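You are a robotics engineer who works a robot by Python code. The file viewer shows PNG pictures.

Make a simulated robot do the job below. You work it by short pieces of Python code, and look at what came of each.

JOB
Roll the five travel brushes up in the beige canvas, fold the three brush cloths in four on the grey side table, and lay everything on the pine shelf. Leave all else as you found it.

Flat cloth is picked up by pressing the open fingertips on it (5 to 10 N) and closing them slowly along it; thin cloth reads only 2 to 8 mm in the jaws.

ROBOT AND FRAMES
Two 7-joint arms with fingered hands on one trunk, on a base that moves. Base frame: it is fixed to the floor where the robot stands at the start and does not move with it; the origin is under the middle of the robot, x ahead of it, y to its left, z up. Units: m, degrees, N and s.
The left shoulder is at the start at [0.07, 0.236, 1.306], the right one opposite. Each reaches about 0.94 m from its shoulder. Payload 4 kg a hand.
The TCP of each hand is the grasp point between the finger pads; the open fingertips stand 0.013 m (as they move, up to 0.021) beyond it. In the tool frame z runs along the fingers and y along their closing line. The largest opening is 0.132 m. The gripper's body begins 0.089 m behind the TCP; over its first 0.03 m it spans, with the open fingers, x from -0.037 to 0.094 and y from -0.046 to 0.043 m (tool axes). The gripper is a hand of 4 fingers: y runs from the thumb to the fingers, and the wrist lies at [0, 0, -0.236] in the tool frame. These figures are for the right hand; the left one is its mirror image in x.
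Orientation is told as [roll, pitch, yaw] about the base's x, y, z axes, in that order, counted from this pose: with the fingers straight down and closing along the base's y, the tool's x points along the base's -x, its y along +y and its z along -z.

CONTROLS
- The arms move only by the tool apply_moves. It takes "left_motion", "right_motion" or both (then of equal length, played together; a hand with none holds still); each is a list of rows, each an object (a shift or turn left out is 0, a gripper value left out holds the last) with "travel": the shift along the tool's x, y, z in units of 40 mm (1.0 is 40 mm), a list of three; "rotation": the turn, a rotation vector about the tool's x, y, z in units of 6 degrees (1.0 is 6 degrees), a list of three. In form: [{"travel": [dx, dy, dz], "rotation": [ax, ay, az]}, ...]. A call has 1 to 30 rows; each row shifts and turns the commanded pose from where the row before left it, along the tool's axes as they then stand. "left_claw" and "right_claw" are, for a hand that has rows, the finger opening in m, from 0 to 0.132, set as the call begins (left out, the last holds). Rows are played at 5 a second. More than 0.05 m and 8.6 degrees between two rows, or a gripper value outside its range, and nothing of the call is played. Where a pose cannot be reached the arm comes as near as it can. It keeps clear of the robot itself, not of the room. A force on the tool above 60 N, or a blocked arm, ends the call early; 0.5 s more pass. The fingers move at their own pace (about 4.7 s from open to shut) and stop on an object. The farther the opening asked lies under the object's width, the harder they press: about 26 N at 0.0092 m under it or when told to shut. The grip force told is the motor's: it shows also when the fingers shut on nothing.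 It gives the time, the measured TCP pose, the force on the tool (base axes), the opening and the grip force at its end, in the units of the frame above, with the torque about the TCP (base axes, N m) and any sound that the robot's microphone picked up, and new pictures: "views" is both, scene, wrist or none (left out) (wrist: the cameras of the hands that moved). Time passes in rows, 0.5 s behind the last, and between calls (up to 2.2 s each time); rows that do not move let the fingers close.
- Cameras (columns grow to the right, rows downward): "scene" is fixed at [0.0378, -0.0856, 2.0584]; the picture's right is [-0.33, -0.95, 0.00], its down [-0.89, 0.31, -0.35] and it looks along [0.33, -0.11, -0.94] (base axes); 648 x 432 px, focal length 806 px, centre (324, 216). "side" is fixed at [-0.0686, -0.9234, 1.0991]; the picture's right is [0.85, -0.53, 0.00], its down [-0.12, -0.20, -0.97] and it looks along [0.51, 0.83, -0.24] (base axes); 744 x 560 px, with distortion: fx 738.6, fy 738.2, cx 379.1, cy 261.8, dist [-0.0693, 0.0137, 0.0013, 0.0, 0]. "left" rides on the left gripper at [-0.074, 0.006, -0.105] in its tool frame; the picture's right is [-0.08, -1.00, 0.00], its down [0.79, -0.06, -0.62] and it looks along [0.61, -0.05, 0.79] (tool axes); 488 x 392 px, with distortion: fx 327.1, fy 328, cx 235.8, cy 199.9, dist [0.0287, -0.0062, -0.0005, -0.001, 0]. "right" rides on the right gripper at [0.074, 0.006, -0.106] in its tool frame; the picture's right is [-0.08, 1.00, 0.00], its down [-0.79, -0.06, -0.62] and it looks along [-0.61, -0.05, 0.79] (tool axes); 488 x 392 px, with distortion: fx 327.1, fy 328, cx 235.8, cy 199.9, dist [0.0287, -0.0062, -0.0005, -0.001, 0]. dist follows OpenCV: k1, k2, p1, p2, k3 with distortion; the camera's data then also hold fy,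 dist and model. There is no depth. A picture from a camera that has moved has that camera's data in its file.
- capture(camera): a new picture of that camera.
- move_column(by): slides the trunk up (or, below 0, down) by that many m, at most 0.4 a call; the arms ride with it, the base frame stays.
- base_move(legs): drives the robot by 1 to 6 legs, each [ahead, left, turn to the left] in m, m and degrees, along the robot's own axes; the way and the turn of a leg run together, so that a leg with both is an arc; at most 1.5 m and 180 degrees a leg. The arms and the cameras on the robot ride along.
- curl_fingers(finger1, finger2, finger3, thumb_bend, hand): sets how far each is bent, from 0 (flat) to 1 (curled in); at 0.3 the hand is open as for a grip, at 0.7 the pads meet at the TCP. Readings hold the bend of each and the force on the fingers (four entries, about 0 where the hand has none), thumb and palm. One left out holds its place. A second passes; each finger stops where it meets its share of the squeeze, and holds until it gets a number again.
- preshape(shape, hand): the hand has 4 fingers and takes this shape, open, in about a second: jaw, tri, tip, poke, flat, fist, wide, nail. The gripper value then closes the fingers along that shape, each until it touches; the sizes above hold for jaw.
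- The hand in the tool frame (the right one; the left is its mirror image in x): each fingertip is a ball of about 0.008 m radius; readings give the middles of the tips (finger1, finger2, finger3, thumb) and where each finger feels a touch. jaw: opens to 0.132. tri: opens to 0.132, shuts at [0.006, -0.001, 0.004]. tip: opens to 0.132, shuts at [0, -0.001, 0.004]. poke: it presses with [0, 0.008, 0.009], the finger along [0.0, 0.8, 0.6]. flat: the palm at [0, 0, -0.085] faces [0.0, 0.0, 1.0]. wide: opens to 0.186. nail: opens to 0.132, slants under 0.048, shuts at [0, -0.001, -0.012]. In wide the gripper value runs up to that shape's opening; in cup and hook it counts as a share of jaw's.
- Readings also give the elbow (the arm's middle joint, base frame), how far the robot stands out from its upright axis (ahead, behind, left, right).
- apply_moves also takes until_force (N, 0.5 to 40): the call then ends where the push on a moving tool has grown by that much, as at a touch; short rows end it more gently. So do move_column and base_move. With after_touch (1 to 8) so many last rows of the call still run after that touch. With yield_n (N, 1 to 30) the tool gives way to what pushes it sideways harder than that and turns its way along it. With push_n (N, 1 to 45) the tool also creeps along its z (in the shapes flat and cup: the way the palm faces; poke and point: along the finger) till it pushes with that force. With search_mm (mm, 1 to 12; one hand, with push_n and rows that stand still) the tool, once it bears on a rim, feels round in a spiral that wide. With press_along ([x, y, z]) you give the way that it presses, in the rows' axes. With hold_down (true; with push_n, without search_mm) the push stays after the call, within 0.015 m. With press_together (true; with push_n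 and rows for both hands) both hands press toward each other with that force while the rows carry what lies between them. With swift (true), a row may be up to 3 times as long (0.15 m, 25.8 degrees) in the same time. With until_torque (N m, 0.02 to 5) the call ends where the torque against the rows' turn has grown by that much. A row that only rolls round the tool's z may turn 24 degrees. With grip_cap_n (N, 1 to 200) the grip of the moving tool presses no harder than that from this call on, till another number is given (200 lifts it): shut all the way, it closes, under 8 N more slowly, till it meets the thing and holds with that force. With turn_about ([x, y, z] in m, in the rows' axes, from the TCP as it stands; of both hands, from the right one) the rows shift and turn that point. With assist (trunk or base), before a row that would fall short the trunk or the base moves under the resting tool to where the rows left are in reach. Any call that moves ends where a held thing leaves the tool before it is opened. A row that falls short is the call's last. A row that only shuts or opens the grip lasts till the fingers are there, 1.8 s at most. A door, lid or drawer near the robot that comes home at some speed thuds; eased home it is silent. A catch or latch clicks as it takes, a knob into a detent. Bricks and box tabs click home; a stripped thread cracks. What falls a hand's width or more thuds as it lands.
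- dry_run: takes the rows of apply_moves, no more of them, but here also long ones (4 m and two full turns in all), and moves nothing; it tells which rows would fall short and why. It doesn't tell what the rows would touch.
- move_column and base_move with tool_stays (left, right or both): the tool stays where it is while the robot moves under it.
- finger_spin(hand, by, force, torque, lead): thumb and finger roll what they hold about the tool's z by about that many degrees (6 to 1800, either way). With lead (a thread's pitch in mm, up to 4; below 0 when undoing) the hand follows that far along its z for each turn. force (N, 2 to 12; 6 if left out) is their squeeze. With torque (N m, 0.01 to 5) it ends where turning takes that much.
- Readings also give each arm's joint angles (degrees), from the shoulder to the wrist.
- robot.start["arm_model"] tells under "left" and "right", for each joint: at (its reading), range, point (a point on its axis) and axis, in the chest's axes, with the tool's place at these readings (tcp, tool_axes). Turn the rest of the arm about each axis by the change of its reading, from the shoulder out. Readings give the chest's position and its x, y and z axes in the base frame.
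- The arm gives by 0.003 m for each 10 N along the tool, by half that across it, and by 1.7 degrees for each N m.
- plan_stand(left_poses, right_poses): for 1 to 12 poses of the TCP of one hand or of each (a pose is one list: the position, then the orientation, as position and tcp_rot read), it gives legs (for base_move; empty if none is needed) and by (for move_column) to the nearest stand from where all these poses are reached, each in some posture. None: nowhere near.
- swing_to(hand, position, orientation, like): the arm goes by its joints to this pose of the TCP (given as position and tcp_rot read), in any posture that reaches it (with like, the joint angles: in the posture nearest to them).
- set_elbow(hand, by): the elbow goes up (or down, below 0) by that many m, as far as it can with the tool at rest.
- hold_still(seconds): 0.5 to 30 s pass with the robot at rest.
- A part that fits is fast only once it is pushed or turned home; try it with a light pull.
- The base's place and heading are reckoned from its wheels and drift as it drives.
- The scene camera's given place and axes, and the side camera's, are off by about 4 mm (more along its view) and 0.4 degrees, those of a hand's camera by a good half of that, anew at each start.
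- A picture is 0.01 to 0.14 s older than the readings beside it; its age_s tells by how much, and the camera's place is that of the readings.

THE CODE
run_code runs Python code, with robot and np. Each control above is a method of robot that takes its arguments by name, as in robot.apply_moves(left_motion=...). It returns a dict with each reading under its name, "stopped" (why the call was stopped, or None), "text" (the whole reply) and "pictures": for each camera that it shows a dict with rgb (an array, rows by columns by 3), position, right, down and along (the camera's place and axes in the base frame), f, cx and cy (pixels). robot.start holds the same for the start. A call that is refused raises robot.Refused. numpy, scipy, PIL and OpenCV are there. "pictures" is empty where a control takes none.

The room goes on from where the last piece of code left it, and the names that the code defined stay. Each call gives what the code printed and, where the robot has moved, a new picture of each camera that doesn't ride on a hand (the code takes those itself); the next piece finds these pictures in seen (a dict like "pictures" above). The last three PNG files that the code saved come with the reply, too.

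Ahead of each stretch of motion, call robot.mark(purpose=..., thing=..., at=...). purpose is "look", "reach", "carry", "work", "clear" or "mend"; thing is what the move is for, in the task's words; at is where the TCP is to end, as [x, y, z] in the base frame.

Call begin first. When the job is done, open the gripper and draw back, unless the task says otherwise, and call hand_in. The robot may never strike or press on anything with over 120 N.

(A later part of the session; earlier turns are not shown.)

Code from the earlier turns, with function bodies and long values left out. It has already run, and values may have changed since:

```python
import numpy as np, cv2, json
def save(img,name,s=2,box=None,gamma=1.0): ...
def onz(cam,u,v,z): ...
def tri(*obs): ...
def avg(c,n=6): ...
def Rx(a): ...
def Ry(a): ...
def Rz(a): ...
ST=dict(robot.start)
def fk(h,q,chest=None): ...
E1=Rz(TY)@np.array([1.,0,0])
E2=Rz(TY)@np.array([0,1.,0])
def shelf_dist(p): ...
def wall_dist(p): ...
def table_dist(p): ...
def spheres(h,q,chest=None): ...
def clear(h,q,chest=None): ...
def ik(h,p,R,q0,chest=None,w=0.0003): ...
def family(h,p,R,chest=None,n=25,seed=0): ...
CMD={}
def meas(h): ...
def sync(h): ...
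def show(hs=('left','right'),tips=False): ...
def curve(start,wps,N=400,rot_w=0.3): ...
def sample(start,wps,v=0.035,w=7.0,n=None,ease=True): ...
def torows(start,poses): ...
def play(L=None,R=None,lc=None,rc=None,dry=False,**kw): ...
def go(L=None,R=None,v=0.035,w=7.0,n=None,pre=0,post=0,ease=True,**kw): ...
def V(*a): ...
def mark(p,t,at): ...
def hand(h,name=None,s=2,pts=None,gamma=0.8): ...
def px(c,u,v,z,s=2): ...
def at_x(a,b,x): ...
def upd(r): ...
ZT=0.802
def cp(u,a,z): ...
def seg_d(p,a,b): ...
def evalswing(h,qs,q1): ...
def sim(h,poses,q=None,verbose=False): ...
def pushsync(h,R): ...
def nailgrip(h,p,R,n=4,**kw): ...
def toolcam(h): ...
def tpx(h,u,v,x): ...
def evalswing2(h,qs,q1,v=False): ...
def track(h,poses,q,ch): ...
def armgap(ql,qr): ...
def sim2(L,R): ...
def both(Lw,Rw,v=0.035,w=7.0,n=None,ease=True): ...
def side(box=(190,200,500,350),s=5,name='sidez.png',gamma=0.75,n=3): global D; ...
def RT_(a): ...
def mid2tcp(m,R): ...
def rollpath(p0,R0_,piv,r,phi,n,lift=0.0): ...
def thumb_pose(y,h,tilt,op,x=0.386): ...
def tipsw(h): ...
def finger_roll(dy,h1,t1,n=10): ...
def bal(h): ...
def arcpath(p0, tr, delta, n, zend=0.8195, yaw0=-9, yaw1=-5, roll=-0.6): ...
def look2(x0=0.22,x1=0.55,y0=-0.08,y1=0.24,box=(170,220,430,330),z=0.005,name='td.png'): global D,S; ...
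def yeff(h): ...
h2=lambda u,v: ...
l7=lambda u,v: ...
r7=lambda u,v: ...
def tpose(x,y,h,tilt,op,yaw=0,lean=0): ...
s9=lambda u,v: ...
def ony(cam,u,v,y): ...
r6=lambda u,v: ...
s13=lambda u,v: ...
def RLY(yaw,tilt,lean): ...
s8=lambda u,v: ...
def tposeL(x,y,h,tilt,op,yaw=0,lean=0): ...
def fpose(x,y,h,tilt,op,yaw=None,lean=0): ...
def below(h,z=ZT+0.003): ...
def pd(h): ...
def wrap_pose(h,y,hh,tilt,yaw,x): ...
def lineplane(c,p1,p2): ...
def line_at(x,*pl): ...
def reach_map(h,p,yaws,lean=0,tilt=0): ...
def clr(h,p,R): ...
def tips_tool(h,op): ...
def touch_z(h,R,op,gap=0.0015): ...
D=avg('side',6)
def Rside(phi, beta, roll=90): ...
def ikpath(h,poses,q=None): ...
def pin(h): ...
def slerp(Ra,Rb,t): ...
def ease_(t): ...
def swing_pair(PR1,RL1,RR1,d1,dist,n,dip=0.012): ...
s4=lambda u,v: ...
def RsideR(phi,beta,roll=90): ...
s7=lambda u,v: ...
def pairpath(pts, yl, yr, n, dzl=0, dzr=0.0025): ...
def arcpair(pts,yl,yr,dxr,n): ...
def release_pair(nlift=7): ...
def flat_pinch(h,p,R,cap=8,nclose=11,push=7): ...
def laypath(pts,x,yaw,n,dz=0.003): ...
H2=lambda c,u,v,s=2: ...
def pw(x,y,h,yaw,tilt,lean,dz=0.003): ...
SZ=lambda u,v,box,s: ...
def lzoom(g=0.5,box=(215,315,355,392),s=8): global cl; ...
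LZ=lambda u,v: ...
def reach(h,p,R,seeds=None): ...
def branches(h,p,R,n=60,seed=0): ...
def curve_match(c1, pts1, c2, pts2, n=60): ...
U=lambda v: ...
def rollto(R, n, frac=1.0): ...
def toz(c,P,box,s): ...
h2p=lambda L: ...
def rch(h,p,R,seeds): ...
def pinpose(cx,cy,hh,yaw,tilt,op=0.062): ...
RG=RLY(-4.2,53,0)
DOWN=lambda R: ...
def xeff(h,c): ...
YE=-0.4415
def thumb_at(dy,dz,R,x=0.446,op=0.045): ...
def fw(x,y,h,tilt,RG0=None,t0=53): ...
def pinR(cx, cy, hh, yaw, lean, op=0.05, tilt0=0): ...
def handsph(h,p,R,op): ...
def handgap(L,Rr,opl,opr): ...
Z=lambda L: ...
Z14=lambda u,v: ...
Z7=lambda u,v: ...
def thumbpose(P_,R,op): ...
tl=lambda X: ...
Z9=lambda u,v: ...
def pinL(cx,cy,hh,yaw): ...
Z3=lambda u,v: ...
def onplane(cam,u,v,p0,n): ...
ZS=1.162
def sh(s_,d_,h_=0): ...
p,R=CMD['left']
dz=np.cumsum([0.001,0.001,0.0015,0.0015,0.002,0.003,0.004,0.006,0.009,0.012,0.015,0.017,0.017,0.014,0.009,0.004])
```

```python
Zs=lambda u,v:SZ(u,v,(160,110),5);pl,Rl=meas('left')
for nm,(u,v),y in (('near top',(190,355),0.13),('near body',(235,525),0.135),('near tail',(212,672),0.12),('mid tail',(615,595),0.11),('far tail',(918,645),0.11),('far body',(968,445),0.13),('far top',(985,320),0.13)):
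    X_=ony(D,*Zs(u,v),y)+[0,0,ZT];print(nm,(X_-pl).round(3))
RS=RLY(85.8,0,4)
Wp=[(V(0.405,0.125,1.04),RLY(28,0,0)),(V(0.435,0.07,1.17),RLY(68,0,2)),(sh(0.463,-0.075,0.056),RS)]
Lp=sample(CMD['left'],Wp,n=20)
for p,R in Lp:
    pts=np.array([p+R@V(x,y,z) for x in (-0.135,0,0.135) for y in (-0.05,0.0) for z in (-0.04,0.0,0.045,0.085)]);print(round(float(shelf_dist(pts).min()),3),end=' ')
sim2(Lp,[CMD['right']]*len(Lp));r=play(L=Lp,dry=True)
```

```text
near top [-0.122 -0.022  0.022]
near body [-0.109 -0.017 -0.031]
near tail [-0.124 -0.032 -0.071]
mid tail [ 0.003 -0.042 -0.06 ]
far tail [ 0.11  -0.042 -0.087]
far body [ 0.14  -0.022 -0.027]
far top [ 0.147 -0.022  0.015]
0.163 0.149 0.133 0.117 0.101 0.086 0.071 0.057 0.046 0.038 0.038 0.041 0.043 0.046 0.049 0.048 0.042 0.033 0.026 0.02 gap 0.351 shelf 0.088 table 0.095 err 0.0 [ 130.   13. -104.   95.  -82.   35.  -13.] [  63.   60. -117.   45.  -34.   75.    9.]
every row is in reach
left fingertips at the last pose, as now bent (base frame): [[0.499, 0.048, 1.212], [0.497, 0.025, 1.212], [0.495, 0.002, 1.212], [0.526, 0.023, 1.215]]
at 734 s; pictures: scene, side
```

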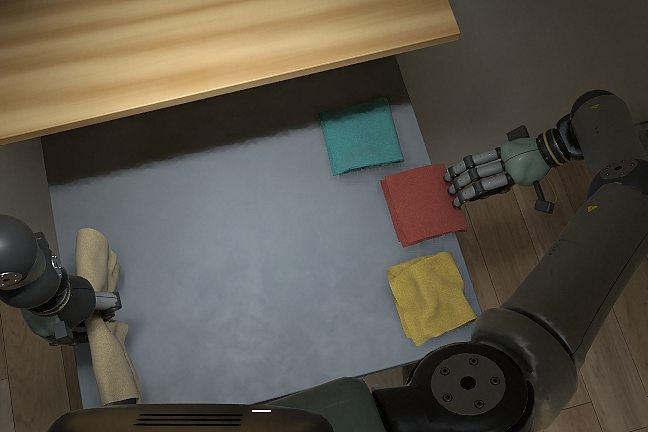

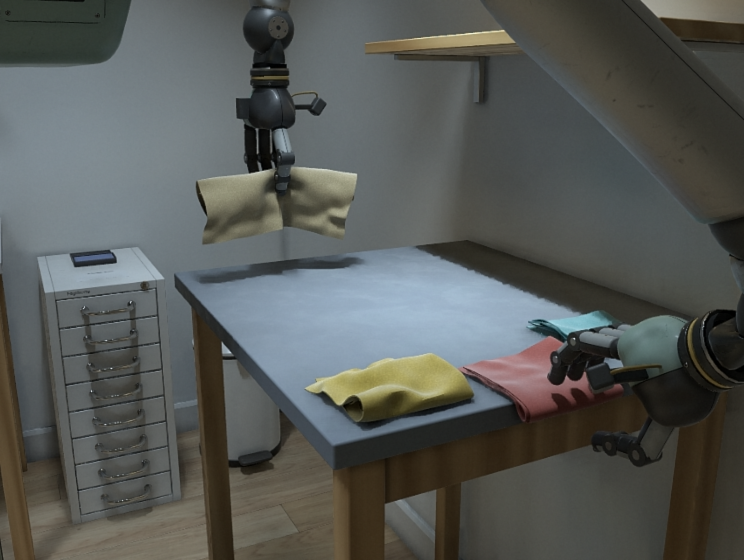

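```python
Wp=[(V(0.405,0.125,1.04),RLY(28,0,0)),(V(0.432,0.065,1.17),RLY(68,0,2)),(sh(0.455,-0.075,0.052),RS)]
Lp=sample(CMD['left'],Wp,n=21)
mark('carry','canvas roll',sh(0.455,0.15,0.02))
play(L=Lp);show(['left'],True)
cL=hand('left','left.png',gamma=0.7)
side((280,0,600,130),4,gamma=0.7,n=3)
S=avg('scene',3);save(S['rgb'],'scene.png',3,box=(0,0,400,300))
```

```text
t 738.3 stopped None chest z 1.3048
left [0.4929, 0.0175, 1.2112] [-4.0, -0.3, 86.1] F [-0.6, 0.5, -1.3] open 0.0156 grip 9.7 ff [0.0, 0.0, 0.1, 0.0, 0.0, 0.0] q [137.5, 11.4, -112.7, 99.5, -69.8, 39.6, -7.2] cmd-meas [ 2.5 -1.3  2.8] {'shelf': 0.134, 'wall': 0.272, 'table': 0.473}
   tips [[-0.0227, -0.0044, 0.0041], [-0.0005, -0.0029, 0.004], [0.0226, -0.0032, 0.0039], [-0.0004, -0.0318, 0.0034]] bend [0.74, 0.74, 0.74, 0.56]
at 739 s; pictures: scene, side, left.png, sidez.png, scene.png
```

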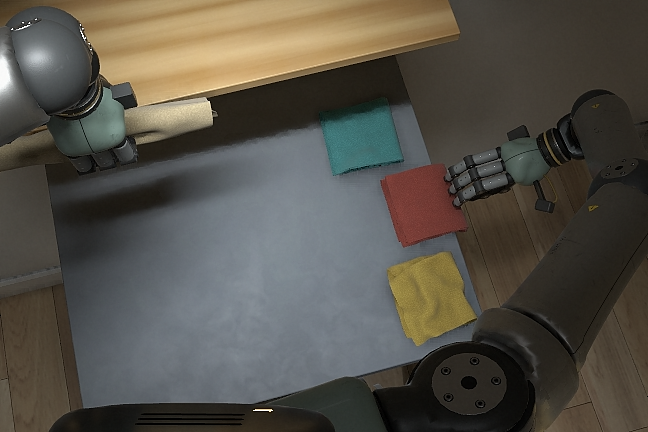

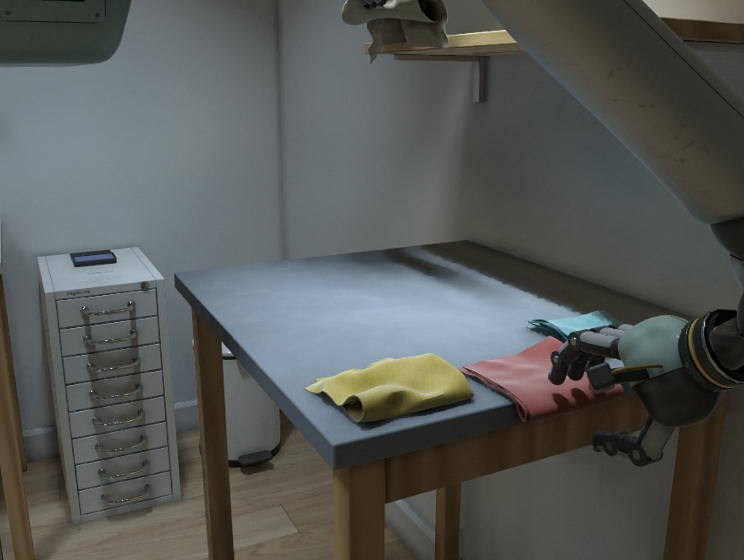

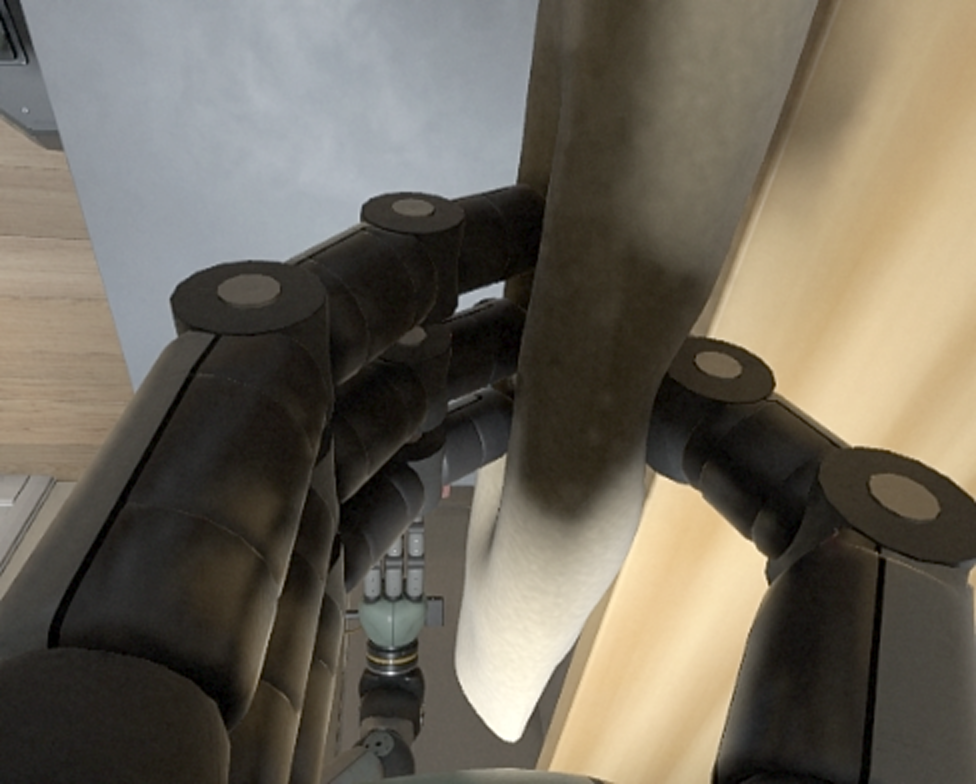

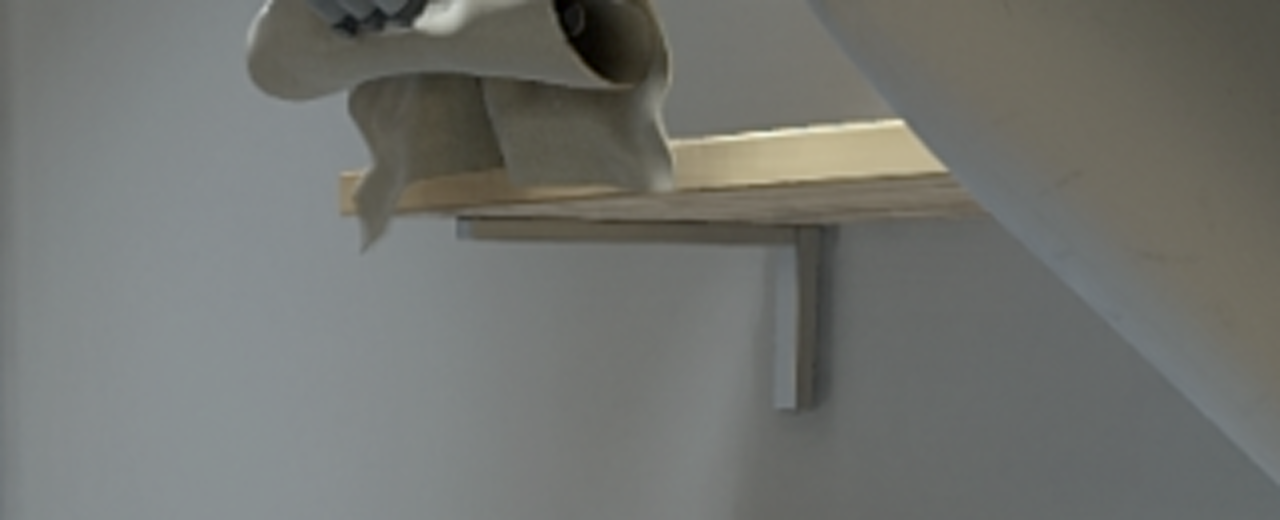

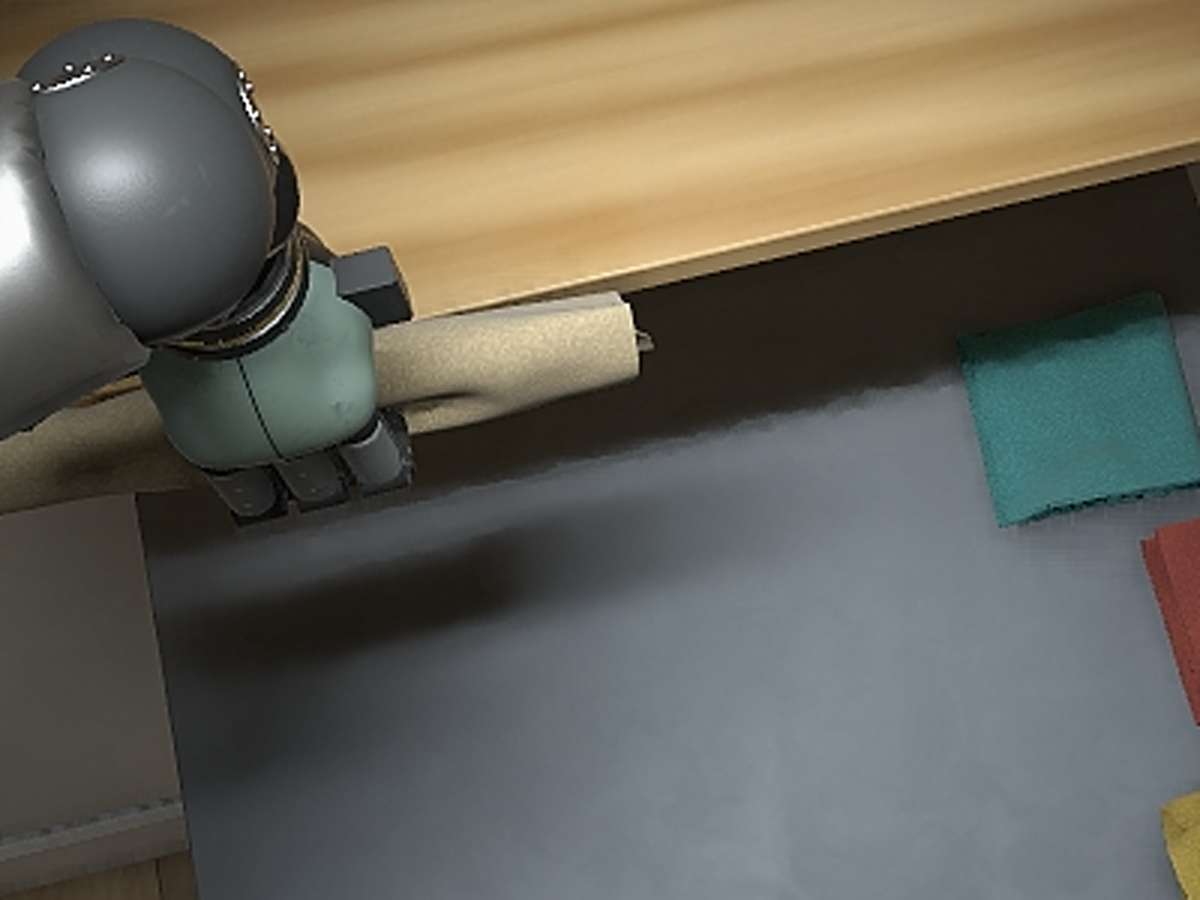

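```python
S=avg('scene',8);save(S['rgb'],'scene.png',14,box=(170,80,240,140),gamma=0.7)
Wp=[(sh(0.455,-0.05,0.046),RLY(85.8,0,3)),(sh(0.455,0.0,0.045),RLY(85.8,0,3)),(sh(0.455,0.075,0.042),RLY(85.8,0,8))]
Lp=sample(CMD['left'],Wp,n=14)
sim2(Lp,[CMD['right']]*len(Lp));r=play(L=Lp,dry=True)
if 'every row is in reach' in r['text']:
    play(L=Lp);show(['left'],False)
    cL=hand('left','left.png',gamma=0.7)
    S=avg('scene',3);save(S['rgb'],'scene2.png',4,box=(0,0,320,200))
```

```text
gap 0.344 shelf 0.101 table 0.095 err 0.0 [ 130.   -6. -131.   62.  -65.   48.  -27.] [  63.   60. -117.   45.  -34.   75.    9.]
every row is in reach
left fingertips at the last pose, as now bent (base frame): [[0.649, 0.03, 1.198], [0.646, 0.007, 1.197], [0.644, -0.016, 1.197], [0.674, 0.005, 1.203]]
t 743.0 stopped None chest z 1.3049
left [0.6425, 0.0071, 1.2011] [-7.9, -0.4, 85.9] F [-0.8, 0.4, -1.5] open 0.0156 grip 9.0 ff [0.1, 0.0, 0.0, 0.0, 0.0, 0.1] q [129.8, -3.8, -127.9, 64.5, -67.0, 45.3, -27.2] cmd-meas [ 2.5 -1.9  2.9] {'shelf': 0.1, 'wall': 0.13, 'table': 0.462}
at 743 s; pictures: scene, side, scene.png, left.png, scene2.png
```

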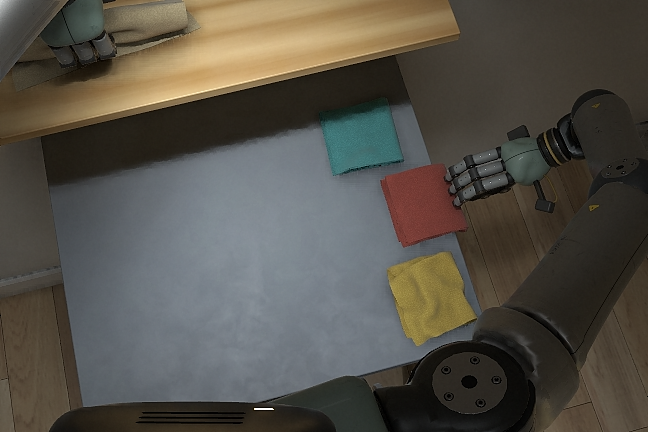

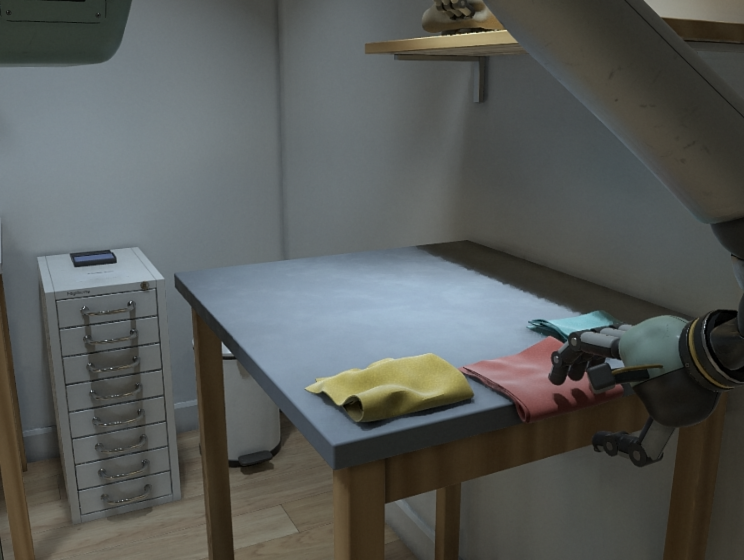

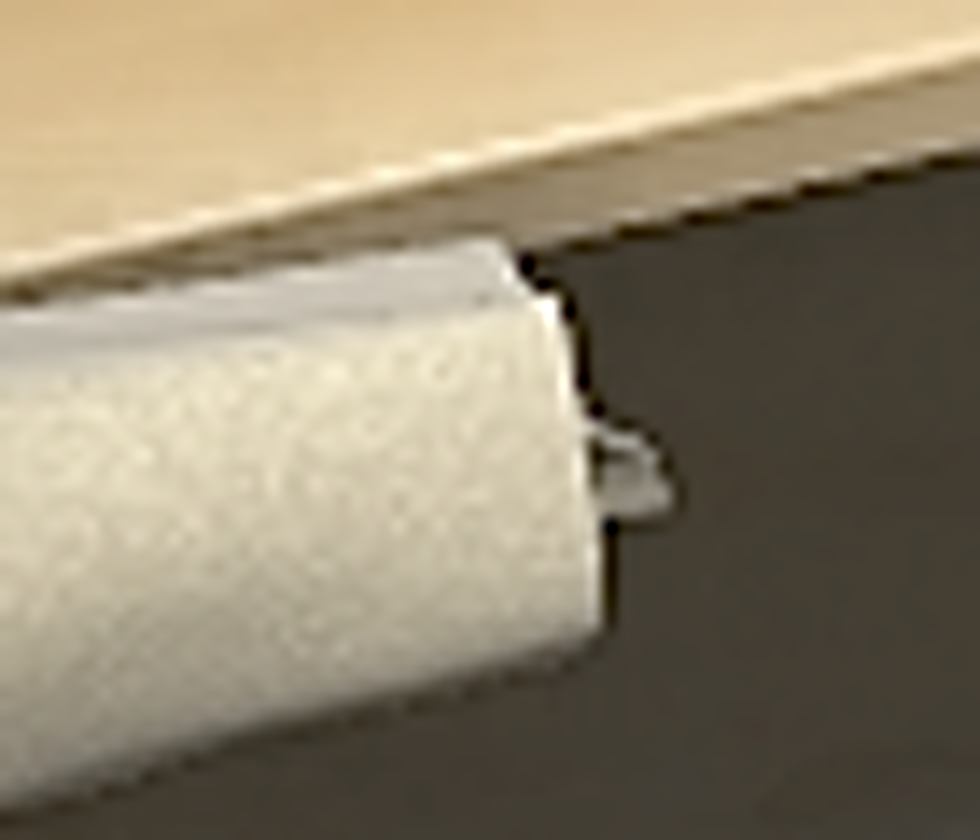

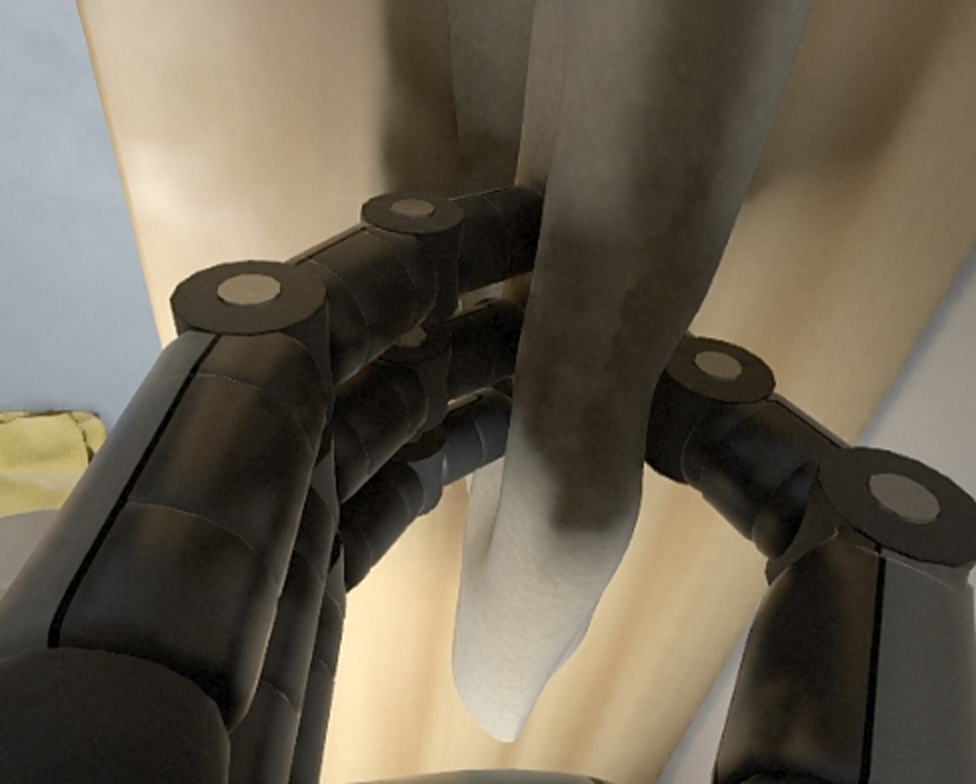

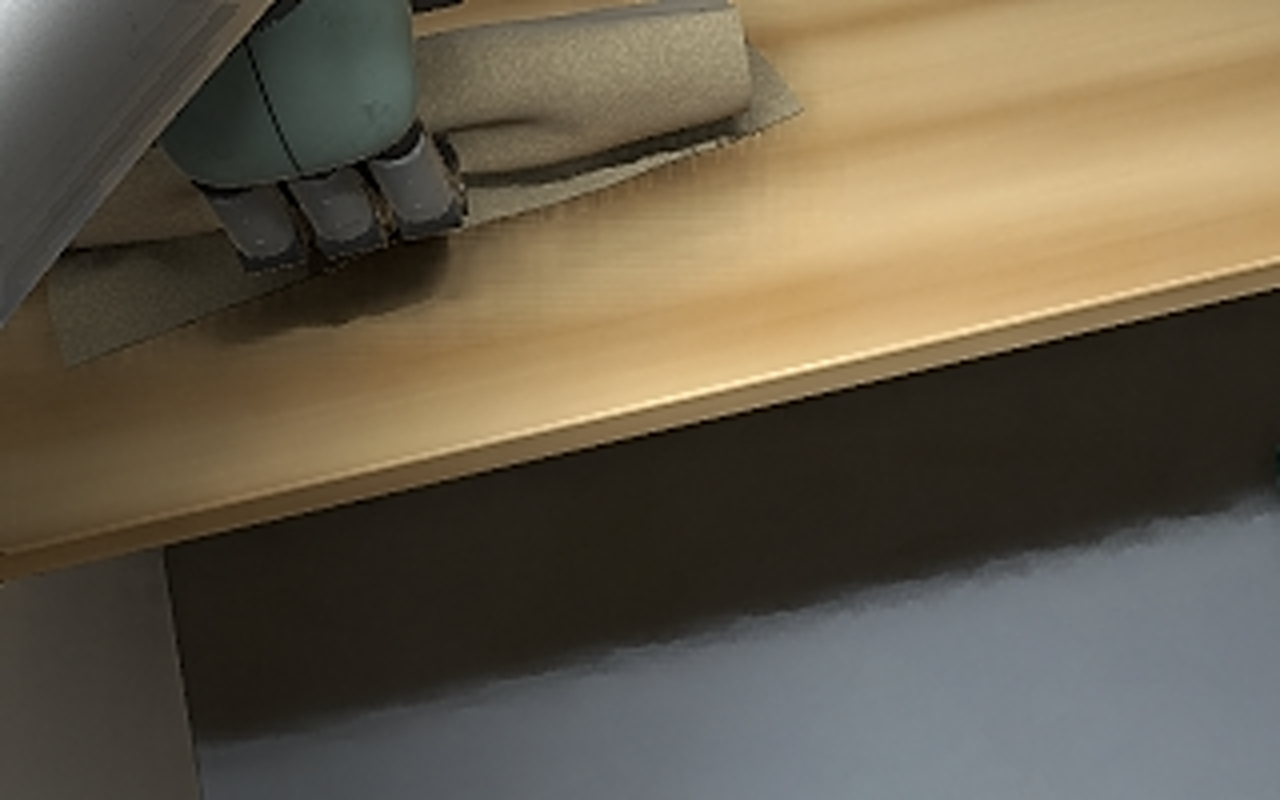

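```python
sd=lambda X:np.array([(np.array(X)-sh(0,0))@E2,(np.array(X)-sh(0,0))@E1,X[2]-ZS]).round(4)
for z in (ZS,ZS-0.003):
    print([sd(px(cL,u,v,z))[:2].tolist() for u,v in [(976,262),(875,415),(740,655),(662,772),(78,0),(122,190),(165,345)]])
print('tail',[sd(onz(S,*SZ(u,v,(0,0),4),ZS+0.001))[:2].tolist() for u,v in [(68,368),(300,282),(470,228),(803,112)]])
print('TCP',sd(meas('left')[0]),[sd(t+[0,0,ZT]) for t in tipsw('left')])
```

```text
[[0.461, 0.2148], [0.408, 0.2117], [0.2695, 0.2139], [0.1547, 0.2076], [0.5086, 0.0035], [0.4751, 0.0025], [0.437, 0.0033]]
[[0.4595, 0.2182], [0.4054, 0.215], [0.264, 0.2173], [0.1468, 0.2109], [0.5081, 0.0024], [0.4739, 0.0015], [0.435, 0.0022]]
tail [[0.5659, 0.059], [0.4907, 0.0711], [0.4351, 0.0769], [0.3233, 0.0922]]
TCP [0.4567 0.0723 0.0391] [array([0.4794, 0.0772, 0.0358]), array([0.4573, 0.0758, 0.0355]), array([0.4341, 0.0761, 0.0355]), array([0.4572, 0.1043, 0.0401])]
at 743 s; pictures: none, as the robot has not moved
```

```python
Wp=[(sh(0.458,0.11,0.038),RLY(85.8,0,15)),(sh(0.461,0.145,0.029),RLY(85.8,0,26)),(sh(0.463,0.167,0.0235),RLY(85.8,0,35))]
def RSH(yaw,tilt,lean): return Rz(-4.2)@RLY(yaw+4.2,tilt,lean)
Wp=[(p,RSH(85.8,0,l)) for (p,_),l in zip(Wp,(15,26,35))]
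Lp=sample(CMD['left'],Wp,n=12)
for p,R in Lp[-4:]:
    A=handsph('left',p,R,0.046);print(round(float(((A[:,:3]-sh(0,0))@E1+A[:,3]).max()),3),end=' ')
sim2(Lp,[CMD['right']]*len(Lp));r=play(L=Lp,dry=True)
if 'every row is in reach' in r['text']:
    play(L=Lp);show(['left'],False);print('TCP',sd(meas('left')[0]),[sd(t+[0,0,ZT]) for t in tipsw('left')])
    cL=hand('left','left.png',gamma=0.7)
    S=avg('scene',3);save(S['rgb'],'scene2.png',4,box=(0,0,320,200))
```

```text
0.2 0.205 0.208 0.21 gap 0.345 shelf 0.064 table 0.095 err 0.0 [ 126.    2. -127.   75.  -52.   11.  -17.] [  63.   60. -117.   46.  -34.   74.    9.]
every row is in reach
left fingertips at the last pose, as now bent (base frame): [[0.742, 0.031, 1.181], [0.739, 0.008, 1.181], [0.738, -0.015, 1.181], [0.763, 0.007, 1.198]]
t 745.8 stopped None chest z 1.3055
left [0.7345, 0.0097, 1.1825] [-35.1, 0.2, 85.9] F [-1.0, 0.4, -2.4] open 0.0156 grip 9.4 ff [0.1, 0.0, 0.1, 0.0, 0.1, 0.0] q [126.9, 3.4, -126.8, 77.6, -51.7, 9.6, -16.2] cmd-meas [ 2.9 -3.3  3. ] {'shelf': 0.062, 'wall': 0.087, 'table': 0.424}
TCP [0.4661 0.1639 0.0205] [array([0.4888, 0.1699, 0.0196]), array([0.4666, 0.1686, 0.0189]), array([0.4435, 0.1688, 0.0192]), array([0.4666, 0.1918, 0.036 ])]
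at 746 s; pictures: scene, side, left.png, scene2.png
```

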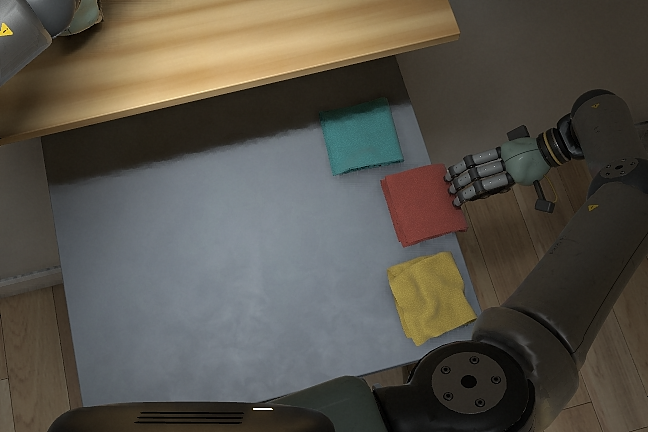

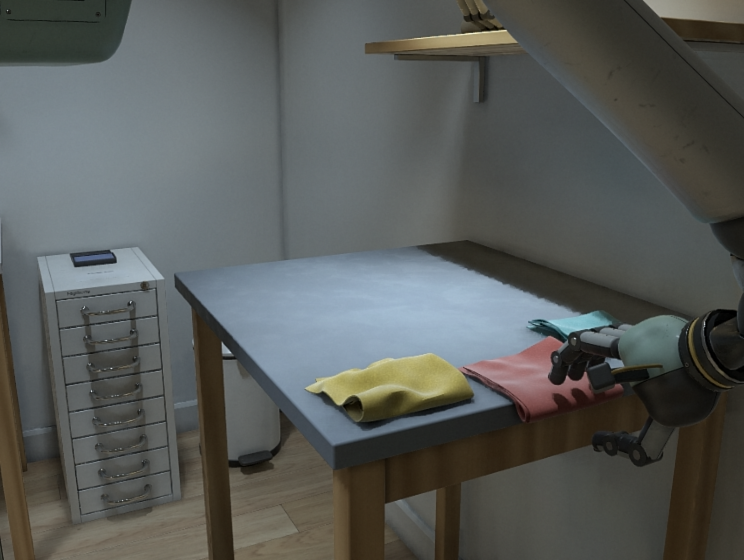

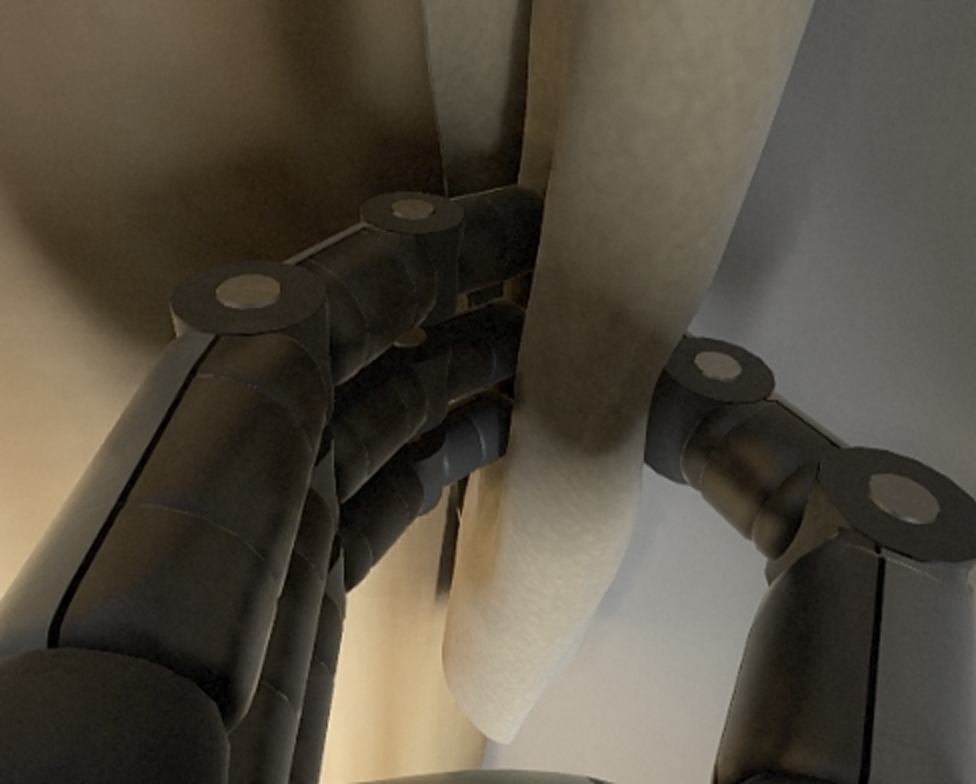

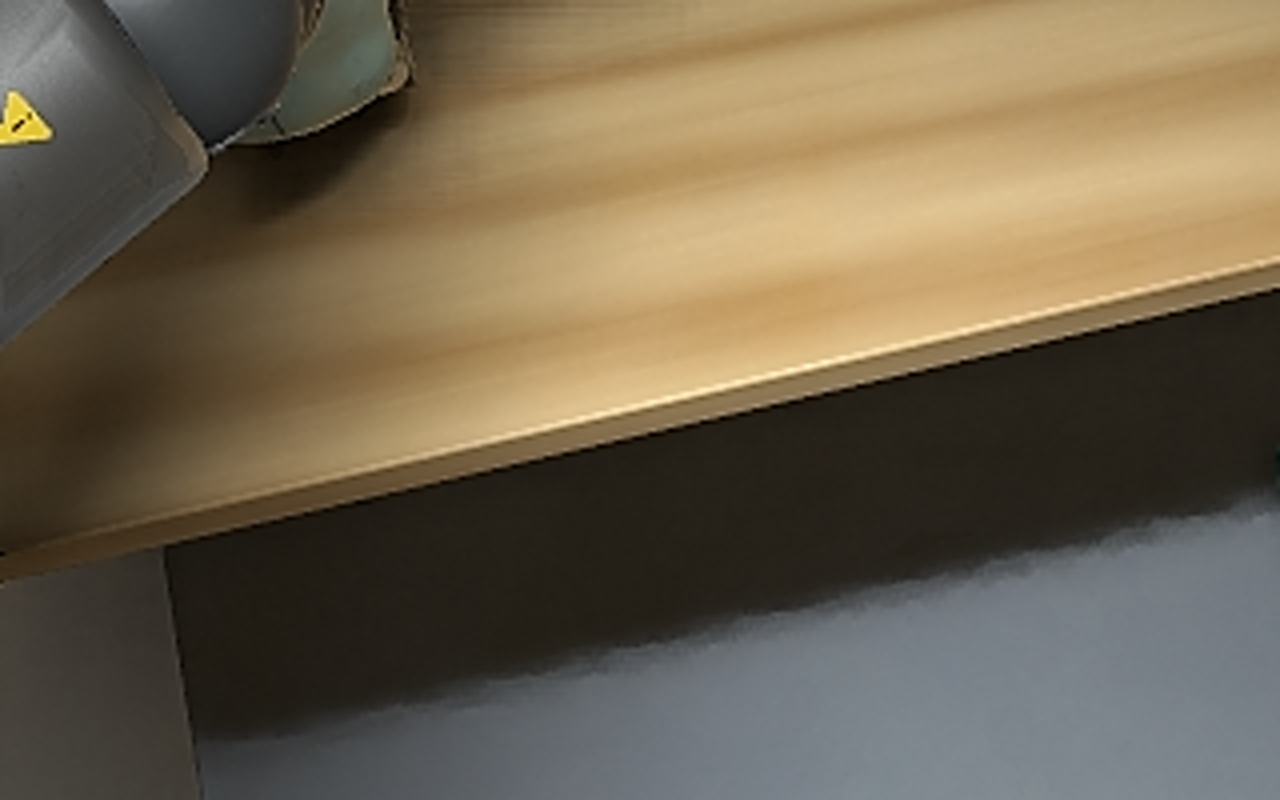

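```python
p,R=CMD['left']
ups=[0.004,0.007,0.010,0.012,0.014,0.016,0.018,0.0195,0.022,0.027,0.036,0.048,0.062,0.074,0.080]
bks=[0,0,0.001,0.002,0.004,0.006,0.008,0.010,0.014,0.020,0.029,0.040,0.052,0.062,0.067]
Lp=[(p+V(0,0,u)-b*E1,R) for u,b in zip(ups,bks)]
mark('clear','canvas roll',Lp[-1][0])
play(L=Lp,lc=0.06);show(['left'],False)
cL=hand('left','left.png',gamma=0.6)
side((330,0,560,80),5,gamma=0.6,n=3)
```

```text
t 749.4 stopped None chest z 1.3056
left [0.6673, 0.0138, 1.2623] [-35.1, 0.2, 85.9] F [-0.5, 0.5, -1.5] open 0.0597 grip 0.1 ff [0.0, 0.1, 0.1, 0.0, 0.0, 0.0] q [138.3, 8.3, -121.2, 89.3, -58.2, 13.6, -11.8] cmd-meas [ 3.2 -2.5  3.2] {'shelf': 0.143, 'wall': 0.154, 'table': 0.475}
at 749 s; pictures: scene, side, left.png, sidez.png
```

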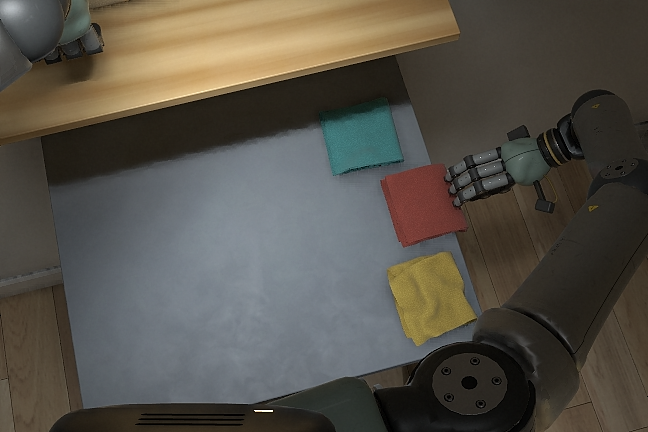

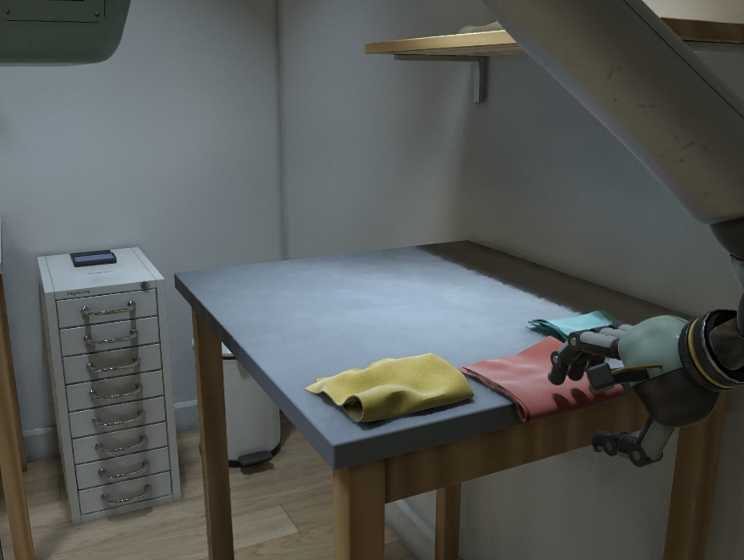

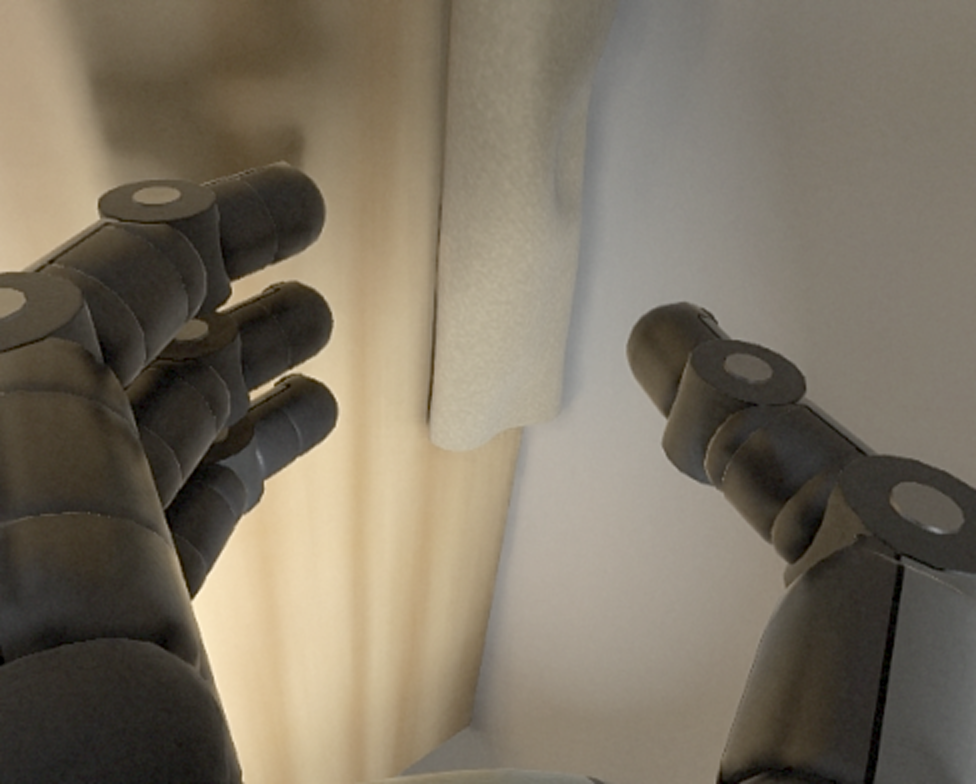

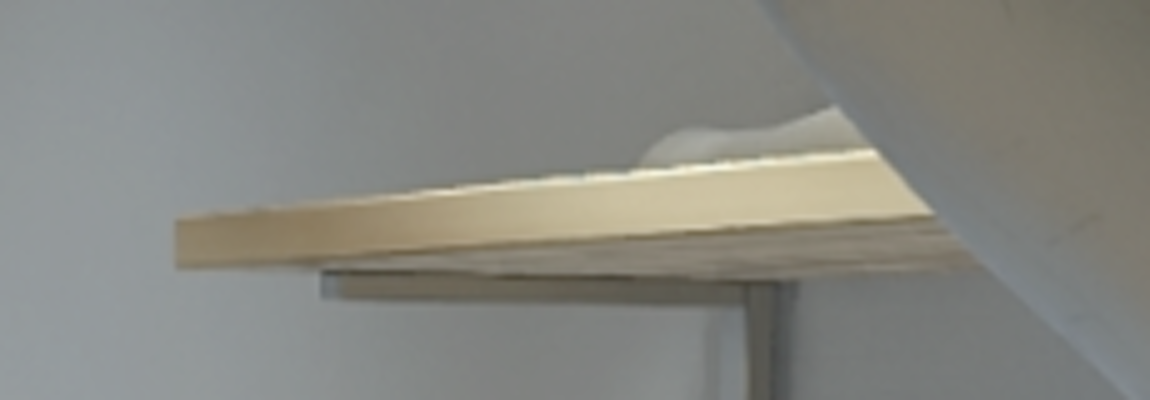

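```python
print('roll near side',[sd(px(cL,u,v,ZS+0.008))[:2].tolist() for u,v in [(450,0),(441,200),(430,420)]],'end',[sd(px(cL,u,v,ZS+0.022))[:2].tolist() for u,v in [(450,450),(555,418)]])
cR=hand('right','right.png',gamma=0.6);side((440,300,700,460),5,gamma=0.6,n=3)
print('fold ends',tri(H2(cR,512,514),(D,*SZ(0,0,(0,0),1)))[0]*0)
```

```text
roll near side [[0.513, 0.149], [0.4568, 0.1494], [0.3619, 0.1497]] end [[0.3554, 0.1511], [0.3482, 0.2105]]
fold ends [-0. -0.  0.]
at 749 s; pictures: right.png, sidez.png
```

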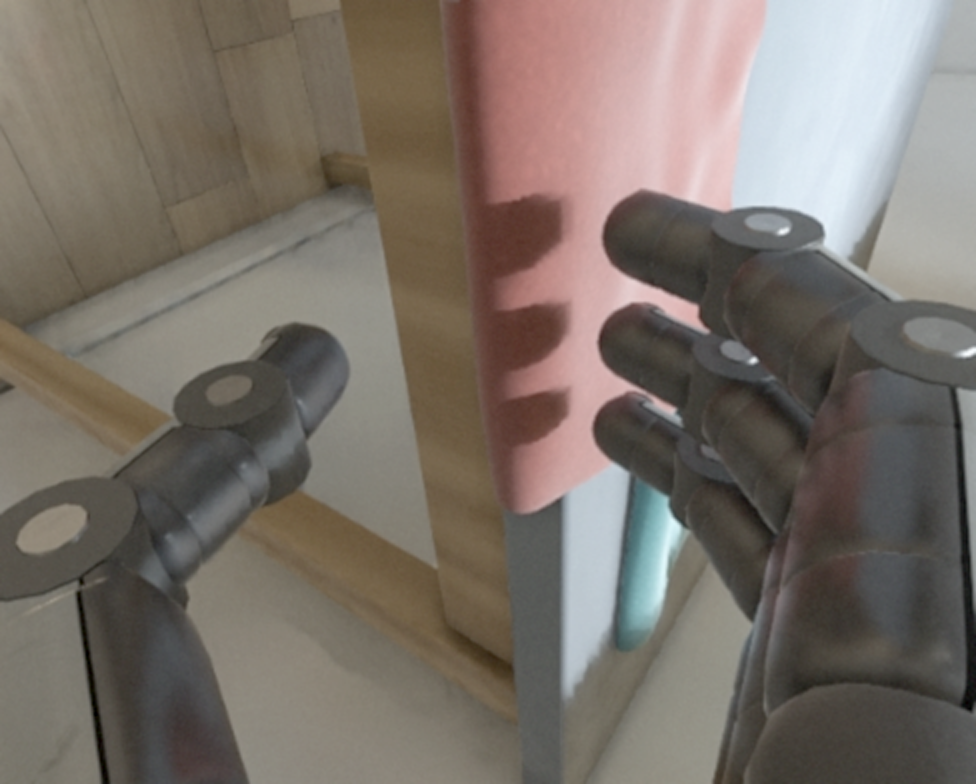

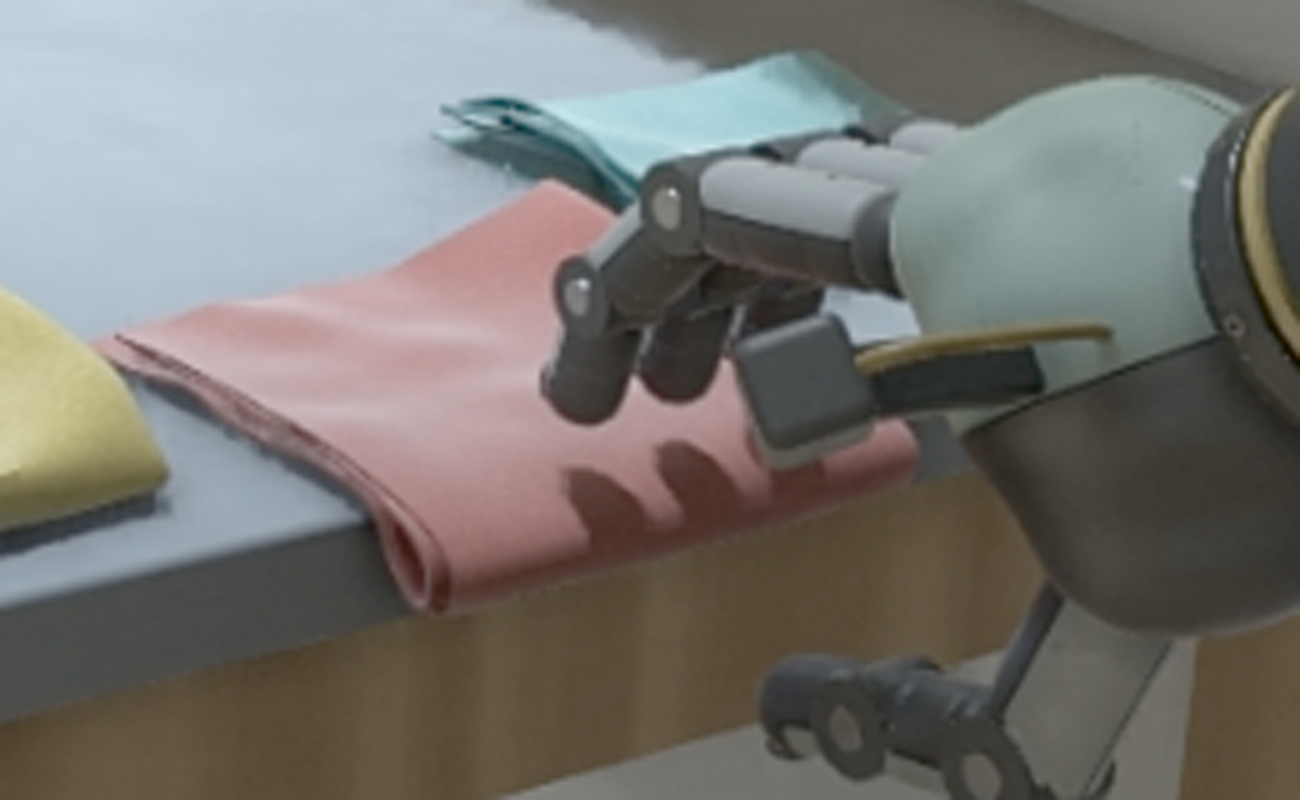

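```python
Z5=lambda u,v:SZ(u,v,(440,300),5)
print('far end',tri(H2(cR,515,512),(D,*Z5(915,462))),'near',ony(D,*Z5(428,608),-0.452))
w1=thumb_at(-0.033,-0.031,RG,x=0.444,op=0.05);w2=thumb_at(-0.015,-0.029,RG,x=0.445,op=0.05);w3=thumb_at(-0.013,-0.005,RG,x=0.445,op=0.05)
Rp=sample(CMD['right'],[w1,w2],n=6)+sample(w2,[w3],n=6)
Lp=sample(CMD['left'],[(V(0.60,0.09,1.295),CMD['left'][1]),(V(0.525,0.225,1.30),RSH(80,0,32))],n=12)
sim2(Lp,Rp);r=play(Lp,Rp,dry=True)
if 'every row is in reach' in r['text']:
    mark('reach','folded red cloth',w3[0])
    play(Lp,Rp);show(tips=False);print(tipsw('right')-[0,YE,0])
    cL=hand('left','left.png',gamma=0.6)
    cR=hand('right','right.png',gamma=0.6);side((440,300,700,460),5,gamma=0.6,n=3)
```

```text
far end (array([ 0.5206, -0.4541,  0.7882]), [0.0011, 0.0011]) near [ 0.3859 -0.452  -0.0137]
gap 0.351 shelf 0.148 table 0.063 err 0.0 [ 159.   45. -125.  122.  -68.   19.  -27.] [  66.   66. -112.   60.  -38.   64.   10.]
every row is in reach
left fingertips at the last pose, as now bent (base frame): [[0.496, 0.255, 1.273], [0.492, 0.233, 1.272], [0.489, 0.21, 1.27], [0.556, 0.221, 1.313]]
right fingertips at the last pose, as now bent (base frame): [[0.424, -0.412, 0.848], [0.447, -0.413, 0.847], [0.47, -0.415, 0.848], [0.444, -0.456, 0.795]]
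t 752.2 stopped None chest z 1.3046
left [0.5212, 0.2262, 1.296] [-32.0, -2.8, 81.3] F [-0.6, 0.4, -1.0] open 0.0597 grip 0.0 ff [0.0, 0.0, 0.0, 0.0, 0.0, 0.0] q [156.0, 47.6, -119.8, 123.0, -72.5, 17.2, -26.4] cmd-meas [ 3.8 -1.2  4. ] {'shelf': 0.217, 'wall': 0.311, 'table': 0.474}
right [0.4452, -0.4369, 0.8243] [53.2, 0.0, -4.2] F [0.3, 0.2, -0.1] open 0.0507 grip 0.1 ff [0.0, 0.1, 0.0, 0.1, 0.1, 0.0] q [65.5, 66.9, -110.9, 60.8, -38.6, 63.8, 9.8] cmd-meas [1.1 0.3 2.6] {'shelf': 0.181, 'wall': 0.278, 'table': 0.077}
[[ 0.4236  0.0302  0.0457]
 [ 0.4473  0.0294  0.0452]
 [ 0.4699  0.0268  0.0452]
 [ 0.4439 -0.0146 -0.007 ]]
at 752 s; pictures: scene, side, left.png, right.png, sidez.png
```

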